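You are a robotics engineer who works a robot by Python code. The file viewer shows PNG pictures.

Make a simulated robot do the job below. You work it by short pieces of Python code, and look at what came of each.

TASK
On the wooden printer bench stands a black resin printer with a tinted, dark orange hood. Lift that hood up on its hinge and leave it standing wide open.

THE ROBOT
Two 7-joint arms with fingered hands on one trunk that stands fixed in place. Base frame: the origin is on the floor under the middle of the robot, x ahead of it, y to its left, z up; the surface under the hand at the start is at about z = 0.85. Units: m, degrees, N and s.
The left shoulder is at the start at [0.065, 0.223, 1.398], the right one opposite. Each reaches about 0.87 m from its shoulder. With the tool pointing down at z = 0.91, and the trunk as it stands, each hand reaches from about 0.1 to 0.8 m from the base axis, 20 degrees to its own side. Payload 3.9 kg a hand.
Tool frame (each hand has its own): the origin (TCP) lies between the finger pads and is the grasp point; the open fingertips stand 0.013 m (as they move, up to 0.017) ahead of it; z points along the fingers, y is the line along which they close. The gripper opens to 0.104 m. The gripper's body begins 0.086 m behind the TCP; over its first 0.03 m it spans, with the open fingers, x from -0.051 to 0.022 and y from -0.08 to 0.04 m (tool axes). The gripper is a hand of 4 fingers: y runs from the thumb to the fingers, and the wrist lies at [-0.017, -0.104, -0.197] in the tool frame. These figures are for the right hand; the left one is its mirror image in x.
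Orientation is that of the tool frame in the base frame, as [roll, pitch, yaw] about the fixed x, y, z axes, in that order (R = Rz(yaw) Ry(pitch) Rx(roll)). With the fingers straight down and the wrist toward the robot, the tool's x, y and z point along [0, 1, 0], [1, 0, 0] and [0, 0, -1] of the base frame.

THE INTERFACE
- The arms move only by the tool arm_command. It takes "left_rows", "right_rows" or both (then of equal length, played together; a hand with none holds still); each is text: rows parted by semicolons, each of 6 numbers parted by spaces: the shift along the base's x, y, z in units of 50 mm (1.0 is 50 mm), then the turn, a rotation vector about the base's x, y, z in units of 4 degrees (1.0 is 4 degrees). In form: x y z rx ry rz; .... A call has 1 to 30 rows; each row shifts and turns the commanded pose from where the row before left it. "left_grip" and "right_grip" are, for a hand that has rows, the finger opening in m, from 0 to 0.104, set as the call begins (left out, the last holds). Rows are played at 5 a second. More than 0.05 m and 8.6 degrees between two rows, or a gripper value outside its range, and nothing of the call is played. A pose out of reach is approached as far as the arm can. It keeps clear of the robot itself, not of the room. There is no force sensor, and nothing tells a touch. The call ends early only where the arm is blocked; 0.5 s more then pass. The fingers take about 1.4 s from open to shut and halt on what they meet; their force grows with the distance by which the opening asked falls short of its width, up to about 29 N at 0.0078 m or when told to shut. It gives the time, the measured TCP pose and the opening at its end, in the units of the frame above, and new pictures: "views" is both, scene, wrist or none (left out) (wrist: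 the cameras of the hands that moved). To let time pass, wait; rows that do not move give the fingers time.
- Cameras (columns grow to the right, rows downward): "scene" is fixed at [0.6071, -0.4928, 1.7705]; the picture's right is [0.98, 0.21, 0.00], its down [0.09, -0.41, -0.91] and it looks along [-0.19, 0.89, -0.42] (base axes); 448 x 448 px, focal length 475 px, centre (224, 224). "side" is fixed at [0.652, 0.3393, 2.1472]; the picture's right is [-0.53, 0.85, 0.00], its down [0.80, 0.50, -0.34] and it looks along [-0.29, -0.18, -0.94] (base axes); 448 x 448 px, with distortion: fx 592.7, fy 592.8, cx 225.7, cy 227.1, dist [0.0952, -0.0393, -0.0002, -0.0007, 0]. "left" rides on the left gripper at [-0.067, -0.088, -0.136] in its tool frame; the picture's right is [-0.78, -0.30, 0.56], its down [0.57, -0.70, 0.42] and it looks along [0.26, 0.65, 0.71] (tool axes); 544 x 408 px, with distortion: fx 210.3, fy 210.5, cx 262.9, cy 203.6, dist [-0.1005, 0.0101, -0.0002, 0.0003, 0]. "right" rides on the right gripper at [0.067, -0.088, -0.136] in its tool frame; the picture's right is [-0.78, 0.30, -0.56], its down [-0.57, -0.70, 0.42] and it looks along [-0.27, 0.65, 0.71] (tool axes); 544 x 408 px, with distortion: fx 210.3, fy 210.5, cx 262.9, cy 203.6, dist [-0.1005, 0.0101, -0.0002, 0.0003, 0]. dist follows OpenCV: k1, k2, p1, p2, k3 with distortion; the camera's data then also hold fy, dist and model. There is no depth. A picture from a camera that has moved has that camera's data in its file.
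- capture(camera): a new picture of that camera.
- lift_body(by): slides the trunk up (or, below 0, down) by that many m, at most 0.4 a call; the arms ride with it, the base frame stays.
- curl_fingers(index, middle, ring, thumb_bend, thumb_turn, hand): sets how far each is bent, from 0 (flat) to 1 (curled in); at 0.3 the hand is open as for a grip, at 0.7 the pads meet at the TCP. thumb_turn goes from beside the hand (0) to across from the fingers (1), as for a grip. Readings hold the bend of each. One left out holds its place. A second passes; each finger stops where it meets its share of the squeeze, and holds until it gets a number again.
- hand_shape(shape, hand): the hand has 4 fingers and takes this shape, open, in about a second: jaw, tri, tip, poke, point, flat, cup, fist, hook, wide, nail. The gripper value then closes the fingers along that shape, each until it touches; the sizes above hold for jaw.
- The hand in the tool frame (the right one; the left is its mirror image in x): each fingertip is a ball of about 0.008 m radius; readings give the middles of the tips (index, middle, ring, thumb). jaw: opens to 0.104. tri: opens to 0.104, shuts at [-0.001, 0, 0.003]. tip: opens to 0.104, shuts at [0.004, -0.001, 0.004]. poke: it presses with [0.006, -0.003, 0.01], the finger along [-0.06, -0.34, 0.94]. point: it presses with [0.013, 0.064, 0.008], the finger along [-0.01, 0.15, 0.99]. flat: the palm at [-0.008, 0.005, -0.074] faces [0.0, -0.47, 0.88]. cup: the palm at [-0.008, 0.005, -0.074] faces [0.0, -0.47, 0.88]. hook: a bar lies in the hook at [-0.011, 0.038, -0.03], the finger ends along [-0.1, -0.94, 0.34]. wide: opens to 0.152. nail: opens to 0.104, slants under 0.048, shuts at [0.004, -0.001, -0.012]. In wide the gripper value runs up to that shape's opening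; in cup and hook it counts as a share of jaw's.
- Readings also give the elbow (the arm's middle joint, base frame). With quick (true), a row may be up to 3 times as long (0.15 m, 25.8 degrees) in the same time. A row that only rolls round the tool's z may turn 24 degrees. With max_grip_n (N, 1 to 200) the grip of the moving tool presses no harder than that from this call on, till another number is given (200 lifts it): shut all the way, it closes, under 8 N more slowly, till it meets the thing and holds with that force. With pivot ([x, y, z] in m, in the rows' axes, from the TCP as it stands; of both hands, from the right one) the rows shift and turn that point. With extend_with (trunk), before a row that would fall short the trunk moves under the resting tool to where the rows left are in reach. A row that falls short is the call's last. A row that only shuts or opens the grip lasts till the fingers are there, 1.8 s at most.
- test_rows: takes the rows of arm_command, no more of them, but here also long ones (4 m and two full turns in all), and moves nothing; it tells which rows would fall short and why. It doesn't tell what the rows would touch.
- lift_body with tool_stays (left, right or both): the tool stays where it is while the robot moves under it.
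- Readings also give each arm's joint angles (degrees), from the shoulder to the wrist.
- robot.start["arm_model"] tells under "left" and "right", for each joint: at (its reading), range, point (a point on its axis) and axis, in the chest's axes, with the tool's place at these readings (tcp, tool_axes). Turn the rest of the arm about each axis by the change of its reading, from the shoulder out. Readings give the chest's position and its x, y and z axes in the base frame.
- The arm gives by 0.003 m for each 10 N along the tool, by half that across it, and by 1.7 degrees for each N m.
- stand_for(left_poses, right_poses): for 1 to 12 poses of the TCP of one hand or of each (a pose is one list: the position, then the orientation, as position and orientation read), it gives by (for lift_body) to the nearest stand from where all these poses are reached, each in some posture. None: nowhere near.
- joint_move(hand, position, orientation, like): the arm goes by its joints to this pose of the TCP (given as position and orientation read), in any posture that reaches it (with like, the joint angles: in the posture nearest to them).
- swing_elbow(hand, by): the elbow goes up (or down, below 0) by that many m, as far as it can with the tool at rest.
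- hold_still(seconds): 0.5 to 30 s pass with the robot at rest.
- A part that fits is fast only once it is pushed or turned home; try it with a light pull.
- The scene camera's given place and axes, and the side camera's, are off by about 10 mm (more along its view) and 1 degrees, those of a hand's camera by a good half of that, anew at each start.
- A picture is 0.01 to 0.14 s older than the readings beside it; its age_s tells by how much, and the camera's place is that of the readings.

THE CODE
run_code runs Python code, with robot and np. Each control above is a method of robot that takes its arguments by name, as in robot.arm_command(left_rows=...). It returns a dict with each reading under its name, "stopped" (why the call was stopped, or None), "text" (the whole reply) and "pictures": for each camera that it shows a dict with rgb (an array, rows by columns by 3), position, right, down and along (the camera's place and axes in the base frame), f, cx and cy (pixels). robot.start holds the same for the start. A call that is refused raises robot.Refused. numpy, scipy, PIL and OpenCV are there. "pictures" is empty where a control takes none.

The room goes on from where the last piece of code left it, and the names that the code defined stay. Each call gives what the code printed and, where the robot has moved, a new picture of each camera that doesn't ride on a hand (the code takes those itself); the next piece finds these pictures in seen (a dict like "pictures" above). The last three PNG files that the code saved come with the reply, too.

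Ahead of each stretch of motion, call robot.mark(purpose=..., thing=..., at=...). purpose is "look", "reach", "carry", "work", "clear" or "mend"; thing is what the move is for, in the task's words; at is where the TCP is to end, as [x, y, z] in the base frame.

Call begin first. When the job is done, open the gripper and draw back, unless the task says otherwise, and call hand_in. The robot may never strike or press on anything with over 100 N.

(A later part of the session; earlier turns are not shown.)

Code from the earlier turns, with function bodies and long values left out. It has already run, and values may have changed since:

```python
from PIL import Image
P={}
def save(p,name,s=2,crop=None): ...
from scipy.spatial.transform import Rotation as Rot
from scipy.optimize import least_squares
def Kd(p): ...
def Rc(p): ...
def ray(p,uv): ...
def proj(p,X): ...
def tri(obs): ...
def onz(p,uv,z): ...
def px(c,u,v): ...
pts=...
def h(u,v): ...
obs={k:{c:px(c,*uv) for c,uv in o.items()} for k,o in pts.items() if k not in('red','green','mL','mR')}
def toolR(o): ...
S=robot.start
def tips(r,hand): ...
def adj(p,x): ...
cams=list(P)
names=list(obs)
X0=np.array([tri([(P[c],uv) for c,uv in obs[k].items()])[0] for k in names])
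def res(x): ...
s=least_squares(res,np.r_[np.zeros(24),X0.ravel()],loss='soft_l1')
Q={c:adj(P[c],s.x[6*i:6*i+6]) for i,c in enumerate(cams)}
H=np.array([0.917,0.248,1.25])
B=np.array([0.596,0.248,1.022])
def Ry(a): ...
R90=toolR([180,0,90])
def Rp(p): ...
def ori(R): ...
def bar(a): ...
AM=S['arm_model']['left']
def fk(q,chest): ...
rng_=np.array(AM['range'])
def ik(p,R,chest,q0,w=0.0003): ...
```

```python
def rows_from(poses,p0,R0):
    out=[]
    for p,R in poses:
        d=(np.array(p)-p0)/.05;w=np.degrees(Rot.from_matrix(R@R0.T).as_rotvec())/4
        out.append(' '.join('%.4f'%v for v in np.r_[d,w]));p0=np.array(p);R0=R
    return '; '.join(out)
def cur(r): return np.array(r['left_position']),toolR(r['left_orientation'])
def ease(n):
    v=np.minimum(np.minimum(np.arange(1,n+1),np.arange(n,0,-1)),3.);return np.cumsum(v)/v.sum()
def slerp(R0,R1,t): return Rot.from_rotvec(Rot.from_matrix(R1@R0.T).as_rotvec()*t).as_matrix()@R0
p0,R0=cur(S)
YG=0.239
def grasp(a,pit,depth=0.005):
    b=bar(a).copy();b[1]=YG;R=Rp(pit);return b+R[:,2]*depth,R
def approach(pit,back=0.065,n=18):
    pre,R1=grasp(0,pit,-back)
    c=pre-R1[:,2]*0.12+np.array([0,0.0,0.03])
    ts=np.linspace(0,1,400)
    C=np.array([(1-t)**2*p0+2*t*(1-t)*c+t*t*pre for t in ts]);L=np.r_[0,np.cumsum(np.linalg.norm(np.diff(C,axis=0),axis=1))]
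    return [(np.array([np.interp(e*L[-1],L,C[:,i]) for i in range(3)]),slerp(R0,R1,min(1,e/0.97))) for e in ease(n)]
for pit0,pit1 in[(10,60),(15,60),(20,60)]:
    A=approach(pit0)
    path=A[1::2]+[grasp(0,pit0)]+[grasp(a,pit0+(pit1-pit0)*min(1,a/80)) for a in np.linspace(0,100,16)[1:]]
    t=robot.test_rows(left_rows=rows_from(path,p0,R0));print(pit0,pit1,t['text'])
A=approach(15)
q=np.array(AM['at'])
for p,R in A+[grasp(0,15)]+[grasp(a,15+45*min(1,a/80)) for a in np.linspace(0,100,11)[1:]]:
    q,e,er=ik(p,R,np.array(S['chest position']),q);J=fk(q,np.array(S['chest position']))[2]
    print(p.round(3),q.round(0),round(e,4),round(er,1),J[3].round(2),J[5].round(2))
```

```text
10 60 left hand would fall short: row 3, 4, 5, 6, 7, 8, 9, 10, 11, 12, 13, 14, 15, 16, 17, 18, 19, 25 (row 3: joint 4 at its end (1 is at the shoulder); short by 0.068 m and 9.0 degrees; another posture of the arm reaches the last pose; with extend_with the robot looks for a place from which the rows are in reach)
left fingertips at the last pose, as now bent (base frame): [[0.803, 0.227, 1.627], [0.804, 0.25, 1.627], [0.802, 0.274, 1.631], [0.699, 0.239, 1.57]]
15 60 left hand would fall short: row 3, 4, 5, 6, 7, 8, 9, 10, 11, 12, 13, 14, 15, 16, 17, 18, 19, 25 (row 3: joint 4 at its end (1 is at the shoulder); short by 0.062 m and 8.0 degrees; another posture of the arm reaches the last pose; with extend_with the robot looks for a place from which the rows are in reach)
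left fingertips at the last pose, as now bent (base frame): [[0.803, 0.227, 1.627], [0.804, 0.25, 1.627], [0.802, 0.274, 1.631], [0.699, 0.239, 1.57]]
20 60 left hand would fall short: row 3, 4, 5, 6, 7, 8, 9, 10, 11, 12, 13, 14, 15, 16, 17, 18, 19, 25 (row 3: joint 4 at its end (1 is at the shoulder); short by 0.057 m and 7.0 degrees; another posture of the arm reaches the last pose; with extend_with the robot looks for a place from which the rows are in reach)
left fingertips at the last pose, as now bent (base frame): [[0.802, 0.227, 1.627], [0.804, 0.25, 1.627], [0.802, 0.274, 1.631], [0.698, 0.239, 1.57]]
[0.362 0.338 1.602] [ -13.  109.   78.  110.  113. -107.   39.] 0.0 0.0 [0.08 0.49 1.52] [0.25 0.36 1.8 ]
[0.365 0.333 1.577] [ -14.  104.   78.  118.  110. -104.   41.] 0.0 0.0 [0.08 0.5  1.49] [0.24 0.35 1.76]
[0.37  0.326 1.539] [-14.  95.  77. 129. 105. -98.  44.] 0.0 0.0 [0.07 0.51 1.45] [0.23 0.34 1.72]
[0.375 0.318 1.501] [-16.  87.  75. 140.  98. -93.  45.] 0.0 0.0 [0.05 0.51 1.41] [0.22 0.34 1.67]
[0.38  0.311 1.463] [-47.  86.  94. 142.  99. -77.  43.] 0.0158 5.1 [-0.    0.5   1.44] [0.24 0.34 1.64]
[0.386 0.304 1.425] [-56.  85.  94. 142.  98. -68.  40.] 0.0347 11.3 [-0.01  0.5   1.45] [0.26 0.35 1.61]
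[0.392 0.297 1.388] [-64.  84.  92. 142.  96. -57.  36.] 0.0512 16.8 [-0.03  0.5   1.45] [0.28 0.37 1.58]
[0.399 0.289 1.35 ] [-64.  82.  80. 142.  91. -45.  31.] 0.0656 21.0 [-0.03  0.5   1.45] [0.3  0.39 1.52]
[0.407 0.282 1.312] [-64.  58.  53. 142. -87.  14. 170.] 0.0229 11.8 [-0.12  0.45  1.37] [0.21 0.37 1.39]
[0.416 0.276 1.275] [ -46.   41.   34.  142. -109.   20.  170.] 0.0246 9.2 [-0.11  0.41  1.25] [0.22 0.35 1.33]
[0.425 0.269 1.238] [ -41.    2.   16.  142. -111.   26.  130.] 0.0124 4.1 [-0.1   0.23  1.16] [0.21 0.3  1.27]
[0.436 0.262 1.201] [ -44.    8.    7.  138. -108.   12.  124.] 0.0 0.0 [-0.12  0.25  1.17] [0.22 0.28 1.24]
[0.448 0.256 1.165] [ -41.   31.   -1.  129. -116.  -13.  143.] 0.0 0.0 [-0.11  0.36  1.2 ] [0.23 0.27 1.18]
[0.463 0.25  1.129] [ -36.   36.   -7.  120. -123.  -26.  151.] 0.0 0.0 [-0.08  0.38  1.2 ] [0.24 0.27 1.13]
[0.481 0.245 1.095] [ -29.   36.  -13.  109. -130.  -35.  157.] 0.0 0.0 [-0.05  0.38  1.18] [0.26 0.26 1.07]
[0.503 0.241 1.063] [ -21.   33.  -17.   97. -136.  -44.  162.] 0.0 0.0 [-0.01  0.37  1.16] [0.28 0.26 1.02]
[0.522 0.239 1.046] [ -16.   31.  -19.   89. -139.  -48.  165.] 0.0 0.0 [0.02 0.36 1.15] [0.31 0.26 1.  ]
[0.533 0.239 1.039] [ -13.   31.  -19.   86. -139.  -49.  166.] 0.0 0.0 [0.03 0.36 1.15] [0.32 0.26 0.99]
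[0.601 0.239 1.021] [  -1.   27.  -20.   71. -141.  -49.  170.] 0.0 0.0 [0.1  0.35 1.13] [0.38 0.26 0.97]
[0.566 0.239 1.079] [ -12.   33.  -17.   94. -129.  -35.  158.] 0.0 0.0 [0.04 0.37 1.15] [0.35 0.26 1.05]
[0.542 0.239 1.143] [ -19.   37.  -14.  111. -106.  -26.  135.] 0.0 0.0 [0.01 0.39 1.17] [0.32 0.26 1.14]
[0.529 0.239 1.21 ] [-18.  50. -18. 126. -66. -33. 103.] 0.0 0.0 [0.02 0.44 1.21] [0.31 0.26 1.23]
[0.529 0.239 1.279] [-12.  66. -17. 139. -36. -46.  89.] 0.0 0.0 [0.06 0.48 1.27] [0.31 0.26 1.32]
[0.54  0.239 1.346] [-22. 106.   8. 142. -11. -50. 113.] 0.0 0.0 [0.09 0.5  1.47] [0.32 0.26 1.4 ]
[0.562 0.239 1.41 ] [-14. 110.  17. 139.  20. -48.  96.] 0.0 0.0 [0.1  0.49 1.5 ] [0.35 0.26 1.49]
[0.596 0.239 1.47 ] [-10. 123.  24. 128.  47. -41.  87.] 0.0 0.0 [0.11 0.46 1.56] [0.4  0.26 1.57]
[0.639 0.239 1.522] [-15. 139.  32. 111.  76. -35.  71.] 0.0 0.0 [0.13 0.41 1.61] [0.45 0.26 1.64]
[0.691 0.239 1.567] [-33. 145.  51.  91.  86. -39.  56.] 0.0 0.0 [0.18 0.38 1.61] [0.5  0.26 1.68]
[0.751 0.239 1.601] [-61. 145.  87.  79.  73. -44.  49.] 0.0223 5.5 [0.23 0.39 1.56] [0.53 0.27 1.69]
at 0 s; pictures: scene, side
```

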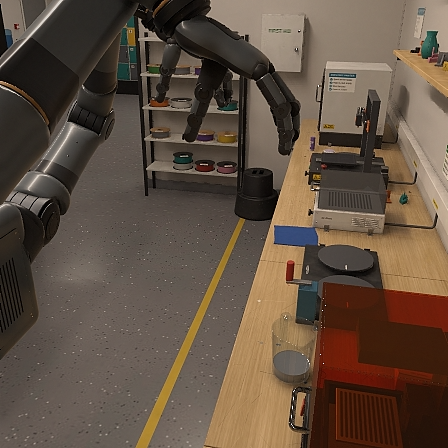

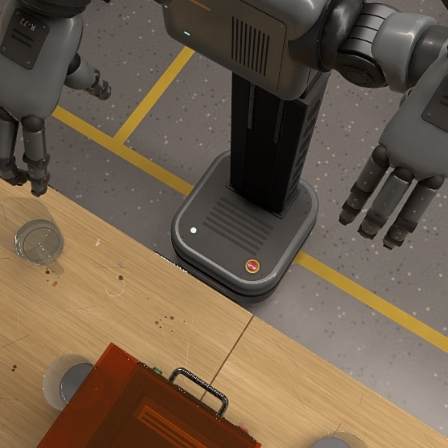

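```python
CH=np.array(S['chest position']);qs=np.array(AM['at'])
pre,R1=grasp(0,15,-0.065)
for qg in([0,25,-10,80,40,45,-10],[0,50,20,80,60,45,-10],[0,10,0,80,30,45,0]):
    q1,e,er=ik(pre,R1,CH,np.array(qg,float));print('goal',q1.round(0),e,er,fk(q1,CH)[2][3].round(2))
    for t in np.linspace(0,1,11):
        p,R,J=fk(qs+(q1-qs)*t,CH);print('  ',p.round(3),R[:,2].round(2),R[:,1].round(2),J[3].round(2))
q,e,er=ik(*grasp(0,15),CH,np.array([0,25,-10,80,40,45,-10.]))
for a in np.linspace(0,100,21):
    p,R=grasp(a,min(60,15+a))
    q,e,er=ik(p,R,CH,q);J=fk(q,CH)[2]
    print(a,p.round(3),q.round(0),round(e,4),round(er,1),J[3].round(2),J[5].round(2))
```

```text
goal [-20.  15. -20.  99.  32.  39. -25.] 2.7514058198224757e-07 0.00011909966998306639 [-0.01  0.29  1.12]
   [0.362 0.341 1.614] [ 0.  0. -1.] [ 1. -0.  0.] [0.09 0.48 1.53]
   [0.428 0.407 1.577] [ 0.14 -0.14 -0.98] [0.99 0.05 0.13] [0.08 0.5  1.48]
   [0.482 0.477 1.52 ] [ 0.28 -0.2  -0.94] [0.96 0.11 0.26] [0.07 0.51 1.43]
   [0.521 0.539 1.444] [ 0.4 -0.2 -0.9] [0.91 0.17 0.37] [0.06 0.51 1.38]
   [0.545 0.581 1.353] [ 0.49 -0.16 -0.86] [0.86 0.2  0.46] [0.05 0.51 1.33]
   [0.558 0.595 1.256] [ 0.57 -0.1  -0.82] [0.81 0.2  0.54] [0.04 0.49 1.28]
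   [0.563 0.577 1.165] [ 0.64 -0.05 -0.77] [0.76 0.16 0.63] [0.03 0.46 1.24]
   [0.562 0.525 1.088] [ 0.72 -0.01 -0.7 ] [0.7  0.11 0.71] [0.02 0.43 1.2 ]
   [0.558 0.446 1.037] [ 0.8  0.  -0.6] [0.6  0.04 0.8 ] [0.01 0.38 1.16]
   [0.549 0.346 1.019] [ 0.89  0.   -0.45] [0.45 0.   0.89] [-0.    0.34  1.14]
   [0.533 0.239 1.039] [ 0.97 -0.   -0.26] [0.26 0.   0.97] [-0.01  0.29  1.12]
goal [-18.  21. -24. 101.  42.  42. -32.] 4.198647452153307e-06 0.0007392990096307512 [0.   0.31 1.13]
   [0.362 0.341 1.614] [ 0.  0. -1.] [ 1. -0.  0.] [0.09 0.48 1.53]
   [0.429 0.4   1.576] [ 0.13 -0.13 -0.98] [0.99 0.02 0.13] [0.08 0.5  1.49]
   [0.484 0.462 1.519] [ 0.26 -0.2  -0.95] [0.97 0.06 0.25] [0.07 0.51 1.44]
   [0.527 0.517 1.445] [ 0.38 -0.21 -0.9 ] [0.93 0.1  0.36] [0.06 0.51 1.39]
   [0.555 0.555 1.357] [ 0.48 -0.18 -0.86] [0.88 0.13 0.46] [0.05 0.51 1.34]
   [0.571 0.567 1.264] [ 0.57 -0.13 -0.81] [0.82 0.12 0.55] [0.04 0.49 1.29]
   [0.577 0.55  1.176] [ 0.65 -0.09 -0.76] [0.76 0.09 0.64] [0.03 0.47 1.25]
   [0.576 0.502 1.101] [ 0.73 -0.05 -0.68] [0.69 0.05 0.73] [0.02 0.44 1.21]
   [0.569 0.429 1.049] [ 0.81 -0.03 -0.58] [0.58 0.01 0.81] [0.01 0.4  1.18]
   [0.555 0.337 1.027] [ 0.9  -0.02 -0.44] [ 0.44 -0.02  0.9 ] [0.01 0.36 1.15]
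   [0.533 0.239 1.039] [ 0.97  0.   -0.26] [ 0.26 -0.    0.97] [0.   0.31 1.13]
goal [-21.   6. -14.  96.  15.  38. -14.] 2.686116879120432e-07 9.937877222419415e-05 [-0.01  0.24  1.12]
   [0.362 0.341 1.614] [ 0.  0. -1.] [ 1. -0.  0.] [0.09 0.48 1.53]
   [0.427 0.417 1.58 ] [ 0.16 -0.15 -0.98] [0.98 0.09 0.15] [0.08 0.5  1.48]
   [0.478 0.499 1.524] [ 0.31 -0.2  -0.93] [0.94 0.19 0.28] [0.07 0.51 1.42]
   [0.512 0.572 1.445] [ 0.44 -0.18 -0.88] [0.88 0.28 0.38] [0.06 0.51 1.37]
   [0.53  0.622 1.35 ] [ 0.53 -0.12 -0.84] [0.82 0.33 0.47] [0.04 0.5  1.31]
   [0.538 0.639 1.249] [ 0.59 -0.04 -0.81] [0.77 0.33 0.54] [0.03 0.48 1.26]
   [0.54  0.62  1.153] [ 0.64  0.02 -0.77] [0.73 0.28 0.62] [0.02 0.45 1.22]
   [0.541 0.562 1.075] [ 0.7   0.06 -0.71] [0.68 0.2  0.7 ] [0.01 0.4  1.18]
   [0.542 0.473 1.024] [ 0.79  0.07 -0.61] [0.6  0.11 0.79] [0.   0.36 1.15]
   [0.541 0.36  1.01 ] [ 0.88  0.04 -0.47] [0.47 0.04 0.88] [-0.01  0.3   1.13]
   [0.533 0.239 1.039] [ 0.97 -0.   -0.26] [0.26 0.   0.97] [-0.01  0.24  1.12]
0.0 [0.601 0.239 1.021] [ -7.  13. -19.  85.  34.  41. -24.] 0.0 0.0 [0.06 0.28 1.11] [0.38 0.26 0.97]
5.0 [0.582 0.239 1.049] [-14.  10. -15.  99.  33.  26. -28.] 0.0 0.0 [0.02 0.27 1.11] [0.36 0.26 1.02]
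10.0 [0.566 0.239 1.079] [-20.   4. -11. 111.  30.  12. -30.] 0.0 0.0 [-0.    0.24  1.12] [0.34 0.26 1.07]
15.0 [0.552 0.239 1.11 ] [-23.  -4.  -8. 121.  25.  -3. -30.] 0.0 0.0 [-0.01  0.2   1.12] [0.33 0.26 1.12]
20.0 [0.541 0.239 1.143] [-24. -11.  -7. 130.  17. -17. -28.] 0.0 0.0 [-0.01  0.16  1.13] [0.32 0.26 1.17]
25.0 [0.534 0.239 1.176] [-22. -17.  -7. 136.   8. -31. -24.] 0.0 0.0 [0.   0.13 1.13] [0.32 0.26 1.22]
30.0 [0.529 0.239 1.21 ] [-16. -20.  -7. 140.  -0. -45. -20.] 0.0 0.0 [0.03 0.12 1.13] [0.32 0.26 1.27]
35.0 [0.526 0.239 1.244] [-10.  26. -12. 142. -10. -54.  32.] 0.0 0.0 [0.05 0.34 1.13] [0.32 0.26 1.33]
40.0 [0.527 0.239 1.278] [  7. -21.  -1. 142. -13. -76. -15.] 0.0036 0.6 [0.13 0.12 1.13] [0.33 0.25 1.38]
45.0 [0.531 0.239 1.311] [ 20. -17.   3. 140. -14. -90. -12.] 0.0 0.0 [0.19 0.13 1.14] [0.34 0.26 1.43]
50.0 [0.539 0.239 1.345] [ 28. -14.   6. 138. -14. -96. -10.] 0.0 0.0 [0.23 0.14 1.16] [0.35 0.26 1.46]
55.0 [0.549 0.239 1.378] [  37.  -11.    8.  135.  -13. -100.   -9.] 0.0 0.0 [0.26 0.15 1.18] [0.36 0.26 1.5 ]
60.0 [0.562 0.239 1.41 ] [  44.   -8.   11.  131.  -12. -103.   -7.] 0.0 0.0 [0.29 0.16 1.21] [0.37 0.26 1.53]
65.0 [0.577 0.239 1.44 ] [  51.   -6.   13.  126.  -11. -105.   -6.] 0.0 0.0 [0.31 0.16 1.23] [0.39 0.26 1.56]
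70.0 [0.595 0.239 1.469] [  57.   -3.   14.  120.  -10. -105.   -5.] 0.0 0.0 [0.33 0.17 1.26] [0.41 0.26 1.59]
75.0 [0.616 0.239 1.497] [  63.   -0.   16.  113.   -9. -105.   -4.] 0.0 0.0 [0.35 0.18 1.29] [0.43 0.26 1.61]
80.0 [0.639 0.239 1.522] [  68.    2.   17.  106.   -8. -103.   -3.] 0.0 0.0 [0.36 0.18 1.31] [0.45 0.26 1.64]
85.0 [0.664 0.239 1.546] [  73.    5.   17.   97.   -7. -100.   -2.] 0.0 0.0 [0.37 0.19 1.34] [0.48 0.26 1.66]
90.0 [0.691 0.239 1.567] [ 77.   8.  18.  88.  -5. -96.  -1.] 0.0 0.0 [0.38 0.19 1.37] [0.5  0.26 1.68]
95.0 [0.72  0.239 1.585] [ 82.  10.  18.  79.  -4. -92.   0.] 0.0 0.0 [0.38 0.2  1.4 ] [0.53 0.26 1.7 ]
100.0 [0.751 0.239 1.601] [ 87.  13.  17.  67.  -3. -86.   1.] 0.0 0.0 [0.38 0.2  1.43] [0.56 0.26 1.72]
at 0 s; pictures: none, as the robot has not moved
```

```python
from scipy.interpolate import CubicSpline
def path_via(W,n):
    W=np.array(W,float)  # x y z pitch
    s=np.r_[0,np.cumsum(np.linalg.norm(np.diff(W[:,:3],axis=0),axis=1))]
    cs=CubicSpline(s,W,bc_type='natural')
    return [(cs(e*s[-1])[:3],Rp(cs(e*s[-1])[3])) for e in ease(n)]
def arcposes(pit0,pit1,angs): return [grasp(a,min(pit1,pit0+a)) for a in angs]
cands={}
for nm,(xb,yb,pm) in dict(a=(.52,.36,60),b=(.54,.32,62),c=(.50,.42,60),d=(.53,.42,50),e=(.52,.48,58),f=(.54,.28,65)).items():
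    W=[[*p0,90],[xb-.03,yb,1.46,(90+pm)/2],[xb,yb,1.29,pm],[*(pre+[-.005,(yb-.24)*.4,.1]),(pm+15)/2-2],[*pre,15]]
    A=path_via(W,19);cands[nm]=A
    path=A[1::2]+[A[-1]]+[grasp(0,15)]+arcposes(15,58,np.linspace(0,98,15)[1:])
    t=robot.test_rows(left_rows=rows_from(path,p0,R0));print(nm,t['text'].split('\n')[0])
print(t.keys())
```

```text
a every row is in reach
b left hand would fall short: row 17, 18, 25 (row 17: joint 4 at its end (1 is at the shoulder); short by 0.018 m and 3.0 degrees; another posture of the arm reaches the last pose; with extend_with the robot looks for a place from which the rows are in reach)
c every row is in reach
d every row is in reach
e every row is in reach
f left hand would fall short: row 17, 25 (row 17: joint 4 at its end (1 is at the shoulder); short by 0.02 m and 3.0 degrees; another posture of the arm reaches the last pose; with extend_with the robot looks for a place from which the rows are in reach)
dict_keys(['stopped', 'text', 'left hand would fall short', 'left fingertips at the last pose, as now bent (base frame)', 'pictures'])
at 0 s; pictures: scene, side
```

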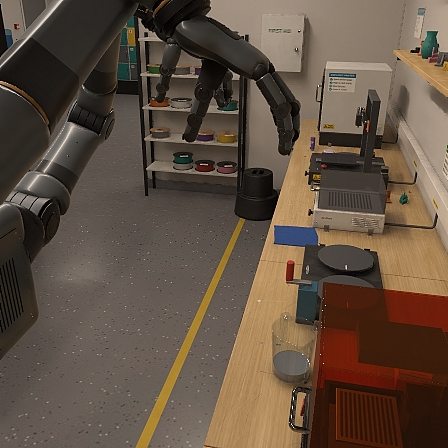

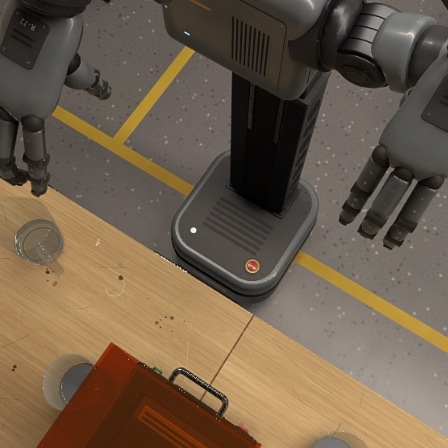

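```python
A=cands['c']
for p,R in A: print(p.round(3),R[:,2].round(2))
t=robot.test_rows(left_rows=rows_from(A+[grasp(0,15)]+arcposes(15,58,np.linspace(0,98,11)[1:]),p0,R0));print(t['text'])
def show(r):
    print({k:r[k] for k in('stopped','clock','left_position','left_orientation','left_gripper_width','left_bend','left_fingertips','left_joint angles','left_elbow','chest position')})
if t['text'].startswith('every'):
    robot.mark(purpose='reach',thing='handle of the printer hood',at=pre.round(3).tolist())
    r=robot.arm_command(left_rows=rows_from(A,p0,R0),left_grip=0.06,views='wrist');show(r)
    P2={c:robot.capture(camera=c)['pictures'][c] for c in P}
    save(P2['left'],'a.png',2);save(P2['right'],'b.png',2)
```

```text
[0.369 0.347 1.606] [ 0.02 -0.   -1.  ]
[0.386 0.359 1.587] [ 0.05 -0.   -1.  ]
[0.411 0.377 1.559] [ 0.1  -0.   -0.99]
[0.434 0.393 1.529] [ 0.15 -0.   -0.99]
[0.453 0.408 1.497] [ 0.2  -0.   -0.98]
[0.469 0.419 1.462] [ 0.26 -0.   -0.97]
[0.48  0.428 1.424] [ 0.31 -0.   -0.95]
[0.488 0.432 1.383] [ 0.36 -0.   -0.93]
[0.493 0.431 1.342] [ 0.42 -0.   -0.91]
[0.498 0.424 1.302] [ 0.48 -0.   -0.88]
[0.504 0.409 1.265] [ 0.54 -0.   -0.84]
[0.511 0.388 1.232] [ 0.61 -0.   -0.79]
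[0.518 0.364 1.2  ] [ 0.68 -0.   -0.73]
[0.524 0.337 1.169] [ 0.75 -0.   -0.66]
[0.528 0.31  1.138] [ 0.82 -0.   -0.58]
[0.531 0.285 1.105] [ 0.88 -0.   -0.48]
[0.533 0.262 1.072] [ 0.93 -0.   -0.37]
[0.533 0.247 1.05 ] [ 0.95 -0.   -0.3 ]
[0.533 0.239 1.039] [ 0.97 -0.   -0.26]
every row is in reach
left fingertips at the last pose, as now bent (base frame): [[0.79, 0.227, 1.623], [0.791, 0.25, 1.623], [0.789, 0.274, 1.627], [0.688, 0.239, 1.562]]
{'stopped': None, 'clock': 4.3, 'left_position': [0.5329, 0.2394, 1.0385], 'left_orientation': [104.8, -0.2, 90.5], 'left_gripper_width': 0.0607, 'left_bend': [0.47, 0.47, 0.47, 0.46, 0.99], 'left_fingertips': [[-0.0095, 0.0365, 0.0035], [0.0105, 0.0381, 0.0046], [0.0334, 0.0379, 0.0001], [0.0, -0.0381, 0.0029]], 'left_joint angles': [-20.3, 0.0, -9.6, 93.4, 3.9, 38.4, -6.7], 'left_elbow': [-0.0069, 0.2142, 1.116], 'chest position': [0.0021, 0.0002, 1.3967]}
at 4 s; pictures: scene, side, a.png, b.png
```

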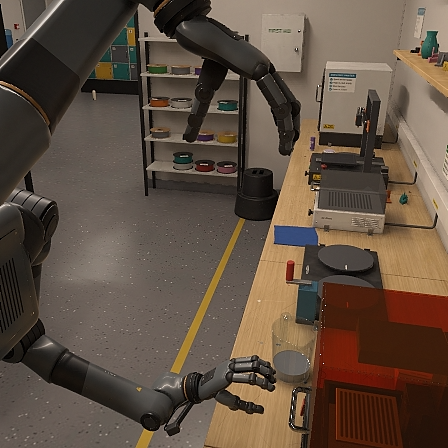

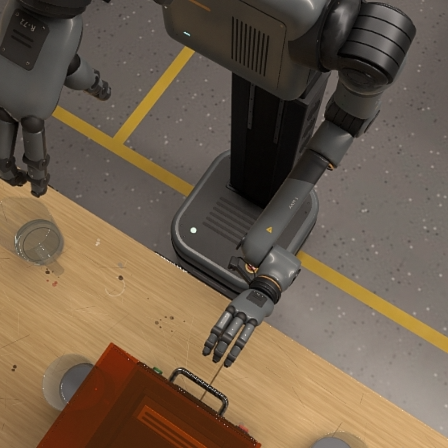

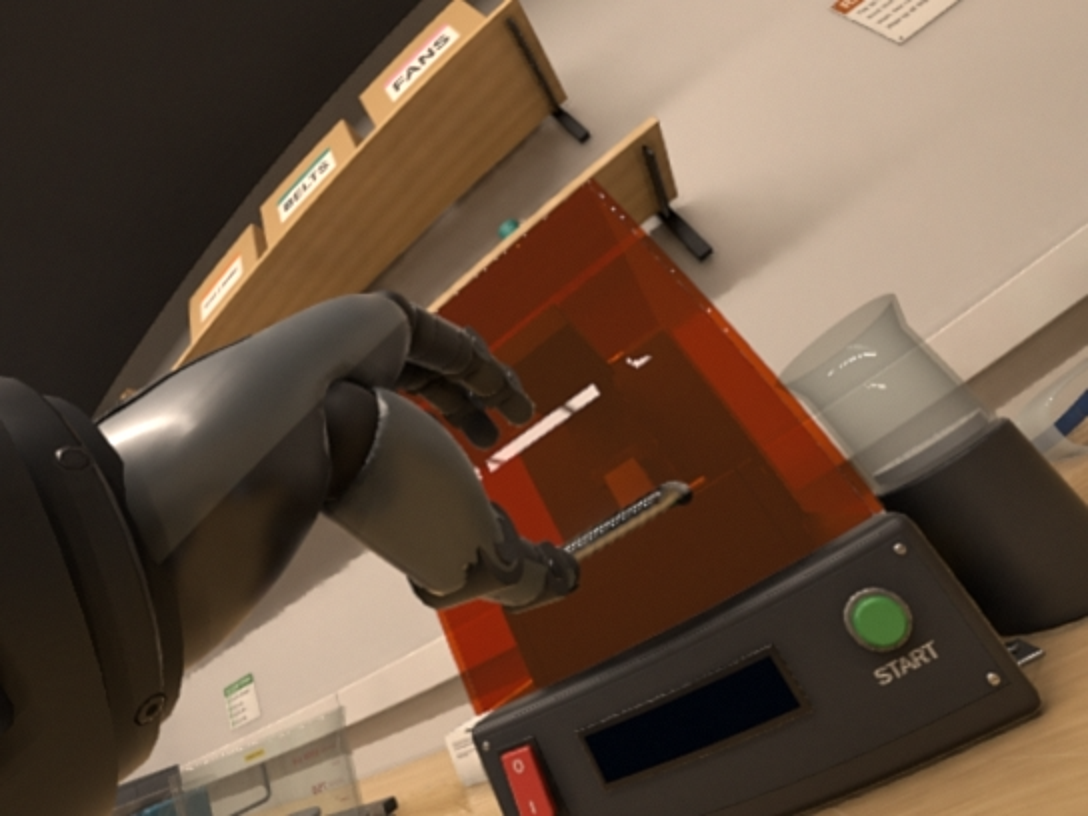

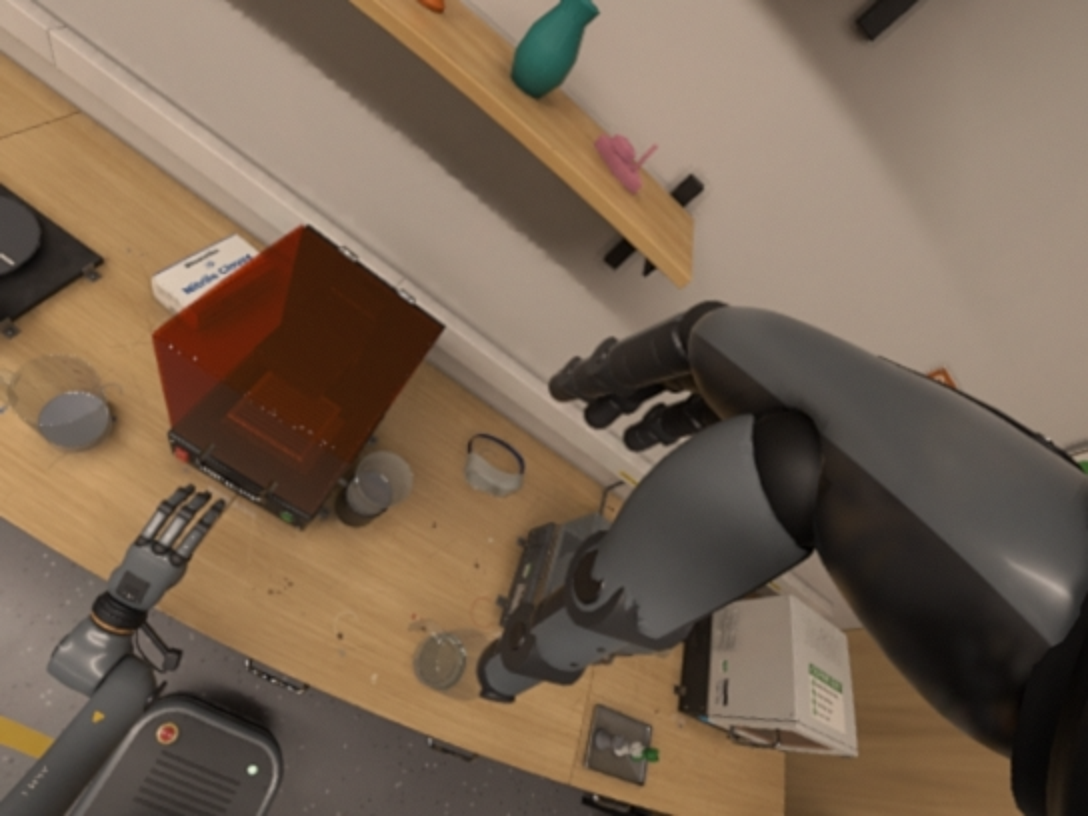

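```python
from PIL import ImageDraw
corr={c:s.x[6*i:6*i+6].copy() for i,c in enumerate(cams)}
def fix(c,p):
    if c in('scene','side'): return adj(p,corr[c])
    Rm=Rc(p).T@Rc(P[c]);x=corr[c]
    return adj(p,np.r_[Rm@x[:3],Rm@x[3:]])
XP=dict(zip(names,s.x[24:].reshape(-1,3)))
def over(c,p,name,crop,sc,pl,raw=False):
    q=p if raw else fix(c,p)
    a=p['rgb'][crop[1]:crop[3],crop[0]:crop[2]]
    im=Image.fromarray(a).resize((a.shape[1]*sc,a.shape[0]*sc),Image.BICUBIC);d=ImageDraw.Draw(im)
    for X in pl:
        u,v=(proj(q,X)[0]+.5-crop[:2])*sc;d.ellipse([u-3,v-3,u+3,v+3],outline=(0,255,255))
    im.save(name)
pl=[XP[k] for k in('TFL','TFR','hL','hR','BFL','BFR','red','green','TRR','HR')]+list(tips(r,'left'))
over('left',P2['left'],'a.png',(210,50,480,408),4,pl)
over('scene',P2['scene'],'b.png',(200,330,340,448),7,pl)
over('side',P2['side'],'c.png',(140,310,270,448),7,pl)
```

```text
at 4 s; pictures: a.png, b.png, c.png
```

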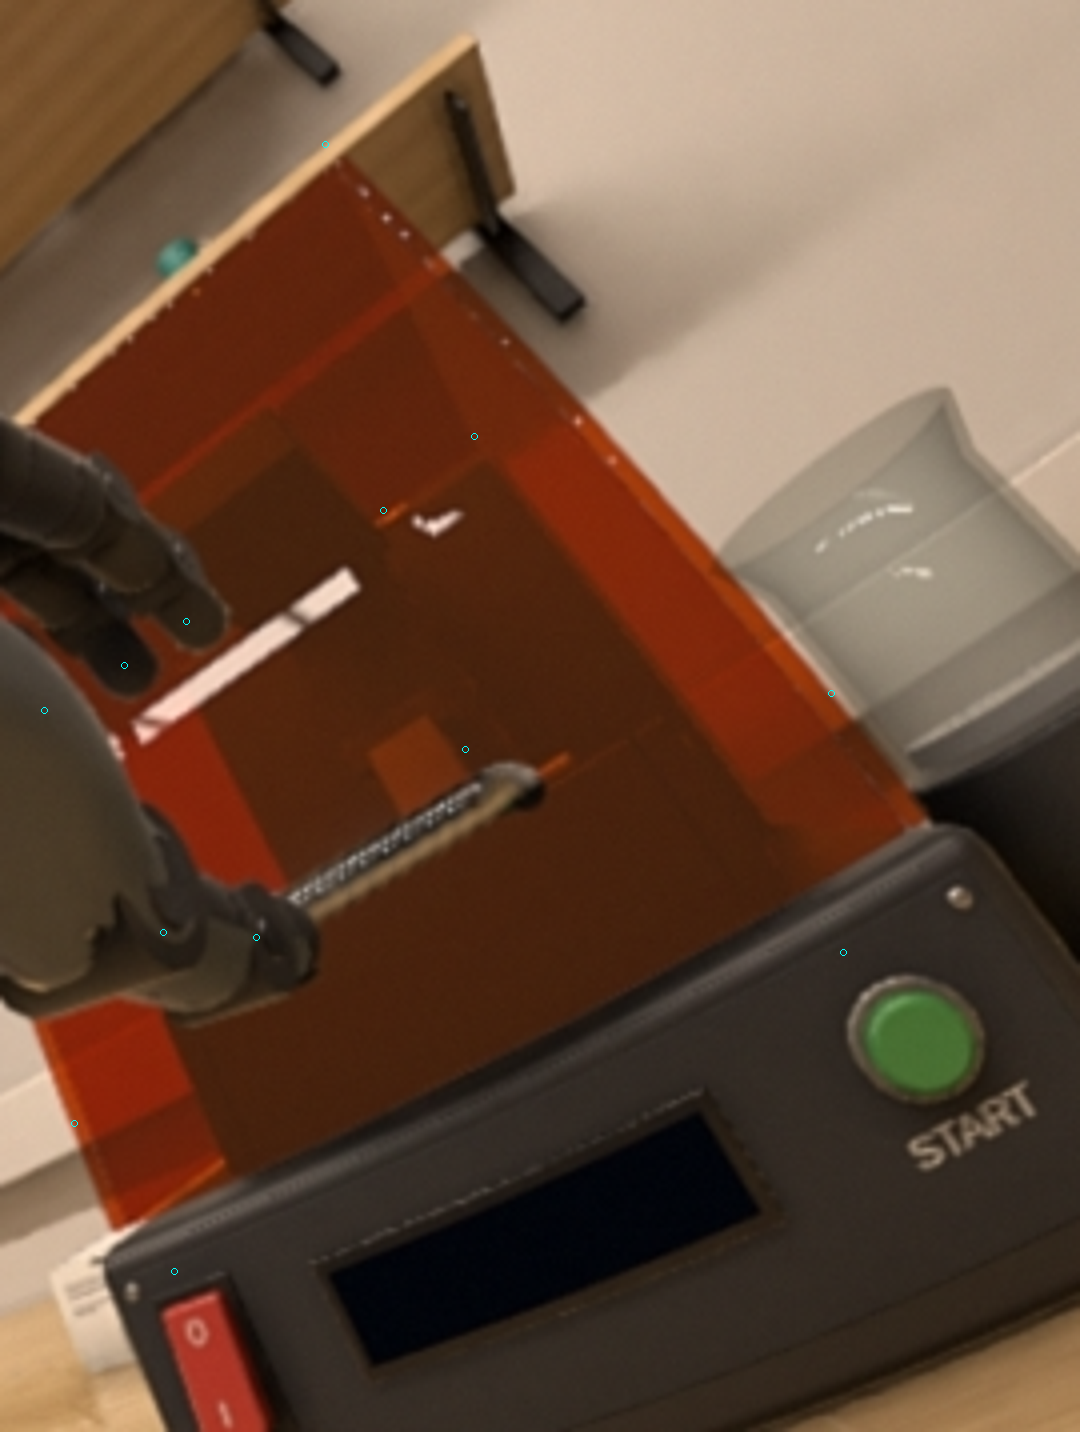

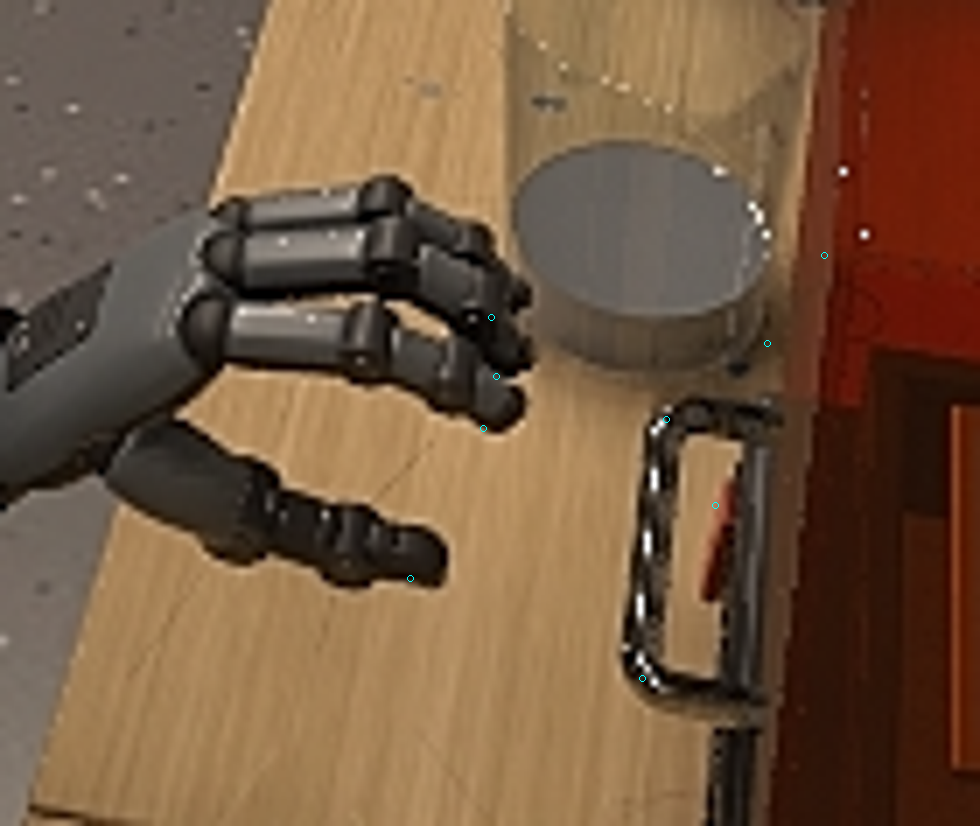

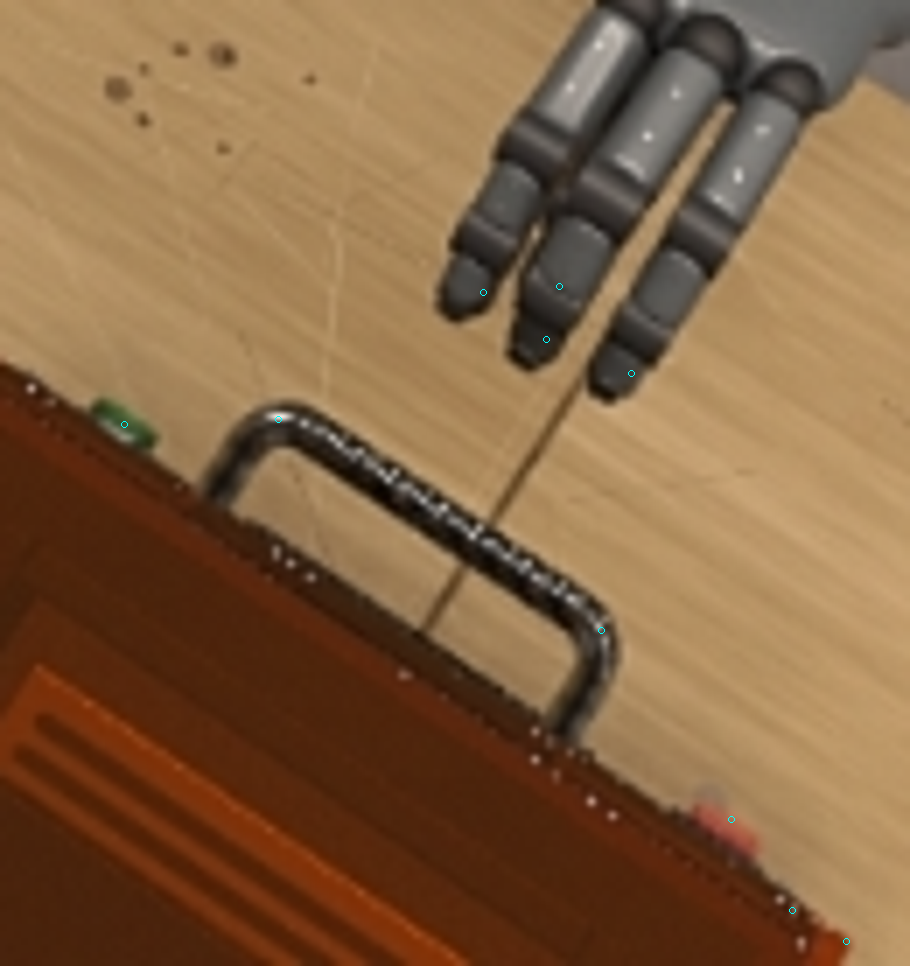

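```python
def cp(crop,sc,u,v): return np.array([crop[0]+u/sc-.5,crop[1]+v/sc-.5])
L2=lambda u,v:cp((210,50),4,u,v);S2=lambda u,v:cp((200,330),7,u,v);D2=lambda u,v:cp((140,310),7,u,v)
V=dict(P);V['left2']=P2['left'];camof={c:c for c in P};camof['left2']='left'
O={k:dict(v) for k,v in obs.items()}
O['TFR']['left2']=L2(338,152);O['green']['left2']=L2(918,1040);O['green']['side']=D2(120,416)
O['hR']=dict(side=D2(282,425),scene=S2(648,680),left2=L2(497,787),right=O['hR']['right'])
O['hL']=dict(side=D2(600,640),scene=S2(670,420),right=O['hL']['right'],left=O['hL']['left'])
del O['BFL'],O['BFR'],O['red']
O['shelfc']=dict(left2=L2(476,46),right=cp((170,0),4,683,575))
O['shelft']=dict(left2=L2(468,35),right=cp((170,0),4,700,560))
O['brk']=dict(left2=L2(574,312),right=cp((170,0),4,538,530),left=cp((130,0),4,733,113))
tl=tips(r,'left');tl0=tips(S,'left');tr=tips(S,'right')
known=[('scene',tl[0],S2(500,407)),('scene',tl[1],S2(510,348)),('scene',tl[2],S2(508,293)),('scene',tl[3],S2(422,553)),
('side',tl[0],D2(462,297)),('side',tl[1],D2(533,343)),('side',tl[2],D2(612,375)),
('right',tl[0],h(219,506)),('right',tl[1],h(204,497)),('right',tl[2],h(188,490)),
('left2',tl[0],L2(195,615)),('left2',tl[1],L2(125,665)),
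('scene',tr[3],h(380,268)),('side',tr[3],h(205,180)),('side',tr[0],h(78,375)),('side',tl0[0],h(693,435)),('side',tl0[1],h(737,458)),('side',tl0[2],h(783,482)),('scene',tl0[3],h(320,195))]
nm2=list(O)
def QQ(x):
    out={}
    for v,p in V.items():
        c=camof[v];y=x[6*cams.index(c):][:6];Rm=Rc(p).T@Rc(P[c]);out[v]=adj(p,np.r_[Rm@y[:3],Rm@y[3:]])
    return out
def res2(x):
    Q=QQ(x);X=dict(zip(nm2,x[24:].reshape(-1,3)));r_=[]
    for i,c in enumerate(cams):
        s_=1 if c in('scene','side') else .6
        r_+=list(x[6*i:6*i+3]/(.008*s_))+list(x[6*i+3:6*i+6]/(np.radians(.8)*s_))
    for k in nm2:
        for c,uv in O[k].items(): r_+=list((proj(Q[c],X[k])[0]-uv)/(1.2 if c=='left2' else .6))
    for c,Xk,uv in known: r_+=list((proj(Q[c],Xk)[0]-uv)/(2 if c=='left2' or Xk[2]>1.5 else .7))
    for a,b in[('TFL','TFR'),('TRL','TRR'),('HL','HR'),('hL','hR'),('TFL','TRL'),('seam','spot')]: r_.append((X[a][2]-X[b][2])/.002)
    r_.append((X['seam'][2]-.85)/.01)
    return np.array(r_)
X0=np.array([tri([(V[c],uv) for c,uv in O[k].items()])[0] for k in nm2])
s2=least_squares(res2,np.r_[np.zeros(24),X0.ravel()],loss='soft_l1')
Q=QQ(s2.x);corr={c:s2.x[6*i:6*i+6].copy() for i,c in enumerate(cams)}
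for c in cams: print(c,corr[c][:3].round(4),np.degrees(corr[c][3:]).round(2))
XP=dict(zip(nm2,s2.x[24:].reshape(-1,3)))
for k,X in XP.items(): print(k,X.round(4),[np.round(proj(Q[c],X)[0]-uv,1).tolist() for c,uv in O[k].items()])
for c,Xk,uv in known: print(c,(proj(Q[c],Xk)[0]-uv).round(1),end='; ')
# bar centre line
def linefit(ob):
    def f(z):
        a=np.array([z[0],.2,z[1]]);d=np.array([z[2],1,0]);out=[]
        for c,uv in ob:
            n=np.cross(ray(Q[c],uv),d);n/=np.linalg.norm(n);out.append(n@(a-Q[c]['position']))
        return out
    z=least_squares(f,[.6,1.01,0]);return z.x,np.round(z.fun,4)
print('\nbar',linefit([('left2',L2(310,905)),('left2',L2(400,850)),('left2',L2(480,803)),('side',D2(330,443)),('side',D2(450,523)),('side',D2(570,605)),('scene',S2(660,460)),('scene',S2(645,640))]))
```

```text
scene [-0.0028 -0.0108 -0.0023] [ 0.23 -0.32  0.14]
side [0.0069 0.0013 0.0046] [0.16 0.01 0.82]
left [-0.0021  0.0021  0.0015] [-0.21  0.97  0.25]
right [ 0.0048  0.0051 -0.0053] [-0.17  0.43 -0.2 ]
TFL [0.6296 0.3831 1.2407] [[0.2, -0.4], [-0.3, 0.1], [0.1, 0.6], [-0.1, 0.3]]
TFR [0.6301 0.1172 1.2413] [[-0.1, 0.2], [-0.0, 0.6], [0.2, -0.8]]
TRL [0.9096 0.3816 1.2404] [[-0.2, -0.2], [-0.1, 0.2]]
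TRR [0.9133 0.1177 1.2401] [[-0.4, -0.4], [-0.2, 0.4]]
HL [0.9195 0.3073 1.2377] [[-0.0, -0.1], [-0.0, 0.0]]
HR [0.9195 0.1966 1.2378] [[-0.3, -0.0], [0.0, 0.3]]
hL [0.5942 0.3012 1.0095] [[0.1, -0.5], [0.3, 0.1], [0.0, -1.5], [0.1, 0.3]]
hR [0.5954 0.1987 1.0096] [[-0.8, -0.3], [0.0, 0.0], [-0.6, 0.6], [-0.3, -0.2]]
seam [0.4002 0.2487 0.8497] [[-0.2, 0.2], [-1.1, -0.7], [-0.2, 0.5], [-0.5, -0.0]]
estop [0.146  0.1183 0.2666] [[0.1, 0.2], [0.2, -0.2], [-0.1, 0.2]]
led [ 0.1423 -0.1208  0.2458] [[-0.0, -0.1], [-0.2, 0.1], [0.1, 0.0]]
spot [ 0.4906 -0.0486  0.8499] [[-0.0, 0.2], [0.5, -0.1], [-0.2, -0.0]]
vase [1.0967 0.2238 1.5525] [[0.4, 0.2], [0.1, -0.3]]
jugL [0.5724 0.5316 0.8878] [[0.1, 0.6], [0.4, -0.1], [0.0, -0.1]]
green [0.6157 0.15   0.9149] [[0.8, 0.6], [0.2, 0.6], [0.0, -0.5], [0.2, 1.8]]
shelfc [ 0.9379 -0.0904  1.5452] [[0.8, -0.9], [-0.1, -0.2]]
shelft [ 0.9381 -0.0899  1.56  ] [[0.0, -0.1], [-0.0, -0.0]]
brk [ 1.14   -0.0512  1.3996] [[0.5, -0.6], [-0.0, 0.1], [-0.3, 0.0]]
scene [-0.3 -0.5]; scene [0.1 0.5]; scene [-0.4  0. ]; scene [0.4 0.1]; side [ 1.1 -0.6]; side [-0.1 -0.4]; side [ 0.8 -0.2]; right [-0.2 -0.5]; right [ 1.1 -0.4]; right [ 0.4 -0.2]; left2 [-0.6  0.3]; left2 [ 1.2 -1.3]; scene [-0.6  1.2]; side [-0.7  0.9]; side [-1.1 -0.7]; side [ 2.2 -0.6]; side [0.6 1. ]; side [-0.1  1.1]; scene [-0.1  1. ]; 
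bar (array([ 0.59272984,  1.00839773, -0.01067851]), array([ 0.0002, -0.0002,  0.    ,  0.0005,  0.0004, -0.0001, -0.0001,
       -0.0007]))
at 4 s; pictures: none, as the robot has not moved
```

```python
H=np.array([0.919,0.25,1.239]);B=np.array([0.5922,0.25,1.0084]);YG=0.240;DEP=0.007
g,Rg=grasp(0,15,DEP);pc,Rc_=cur(r)
zt=Rg[:,2]
mid=[g-zt*0.058+np.array([0,0,0.007]),g-zt*0.034+np.array([0,0,0.002]),g-zt*0.012,g]
robot.mark(purpose='reach',thing='handle of the printer hood',at=g.round(3).tolist())
r=robot.arm_command(left_rows=rows_from([(m,Rg) for m in mid],pc,Rc_),views='wrist');show(r)
print(g)
over('left',r['pictures']['left'],'a.png',(160,110,400,350),4,[B,B+[0,-.04,0],B+[0,.04,0]])
if r['stopped'] is None and np.linalg.norm(np.array(r['left_position'])-g)<0.003:
    r=robot.arm_command(left_rows='0 0 0 0 0 0',left_grip=0.0,views='both');show(r)
    over('left',r['pictures']['left'],'b.png',(160,110,400,350),4,[B,B+[0,-.04,0],B+[0,.04,0]])
    over('scene',r['pictures']['scene'],'c.png',(200,330,340,448),7,[])
```

```text
{'stopped': None, 'clock': 5.5, 'left_position': [0.6005, 0.2392, 1.0053], 'left_orientation': [105.2, -0.1, 89.5], 'left_gripper_width': 0.0607, 'left_bend': [0.47, 0.47, 0.47, 0.46, 0.99], 'left_fingertips': [[-0.0095, 0.0365, 0.0035], [0.0105, 0.0381, 0.0046], [0.0334, 0.0379, 0.0001], [0.0, -0.0381, 0.0029]], 'left_joint angles': [-5.9, 8.8, -15.1, 79.3, 23.6, 41.7, -16.6], 'left_elbow': [0.0653, 0.2594, 1.1108], 'chest position': [0.0022, 0.0004, 1.397]}
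[0.59896148 0.24       1.00658827]
{'stopped': None, 'clock': 8.0, 'left_position': [0.6011, 0.2396, 1.0057], 'left_orientation': [105.3, -0.1, 89.5], 'left_gripper_width': 0.0, 'left_bend': [0.69, 0.7, 0.67, 0.7, 1.0], 'left_fingertips': [[-0.0079, 0.0098, 0.0039], [0.0107, 0.0081, 0.0046], [0.0296, 0.0124, 0.0005], [0.0002, -0.0066, 0.0032]], 'left_joint angles': [-5.8, 8.8, -15.1, 79.3, 23.5, 41.4, -16.6], 'left_elbow': [0.0706, 0.2588, 1.1091], 'chest position': [-0.0009, -0.0003, 1.3981]}
at 8 s; pictures: scene, side, a.png, b.png, c.png
```

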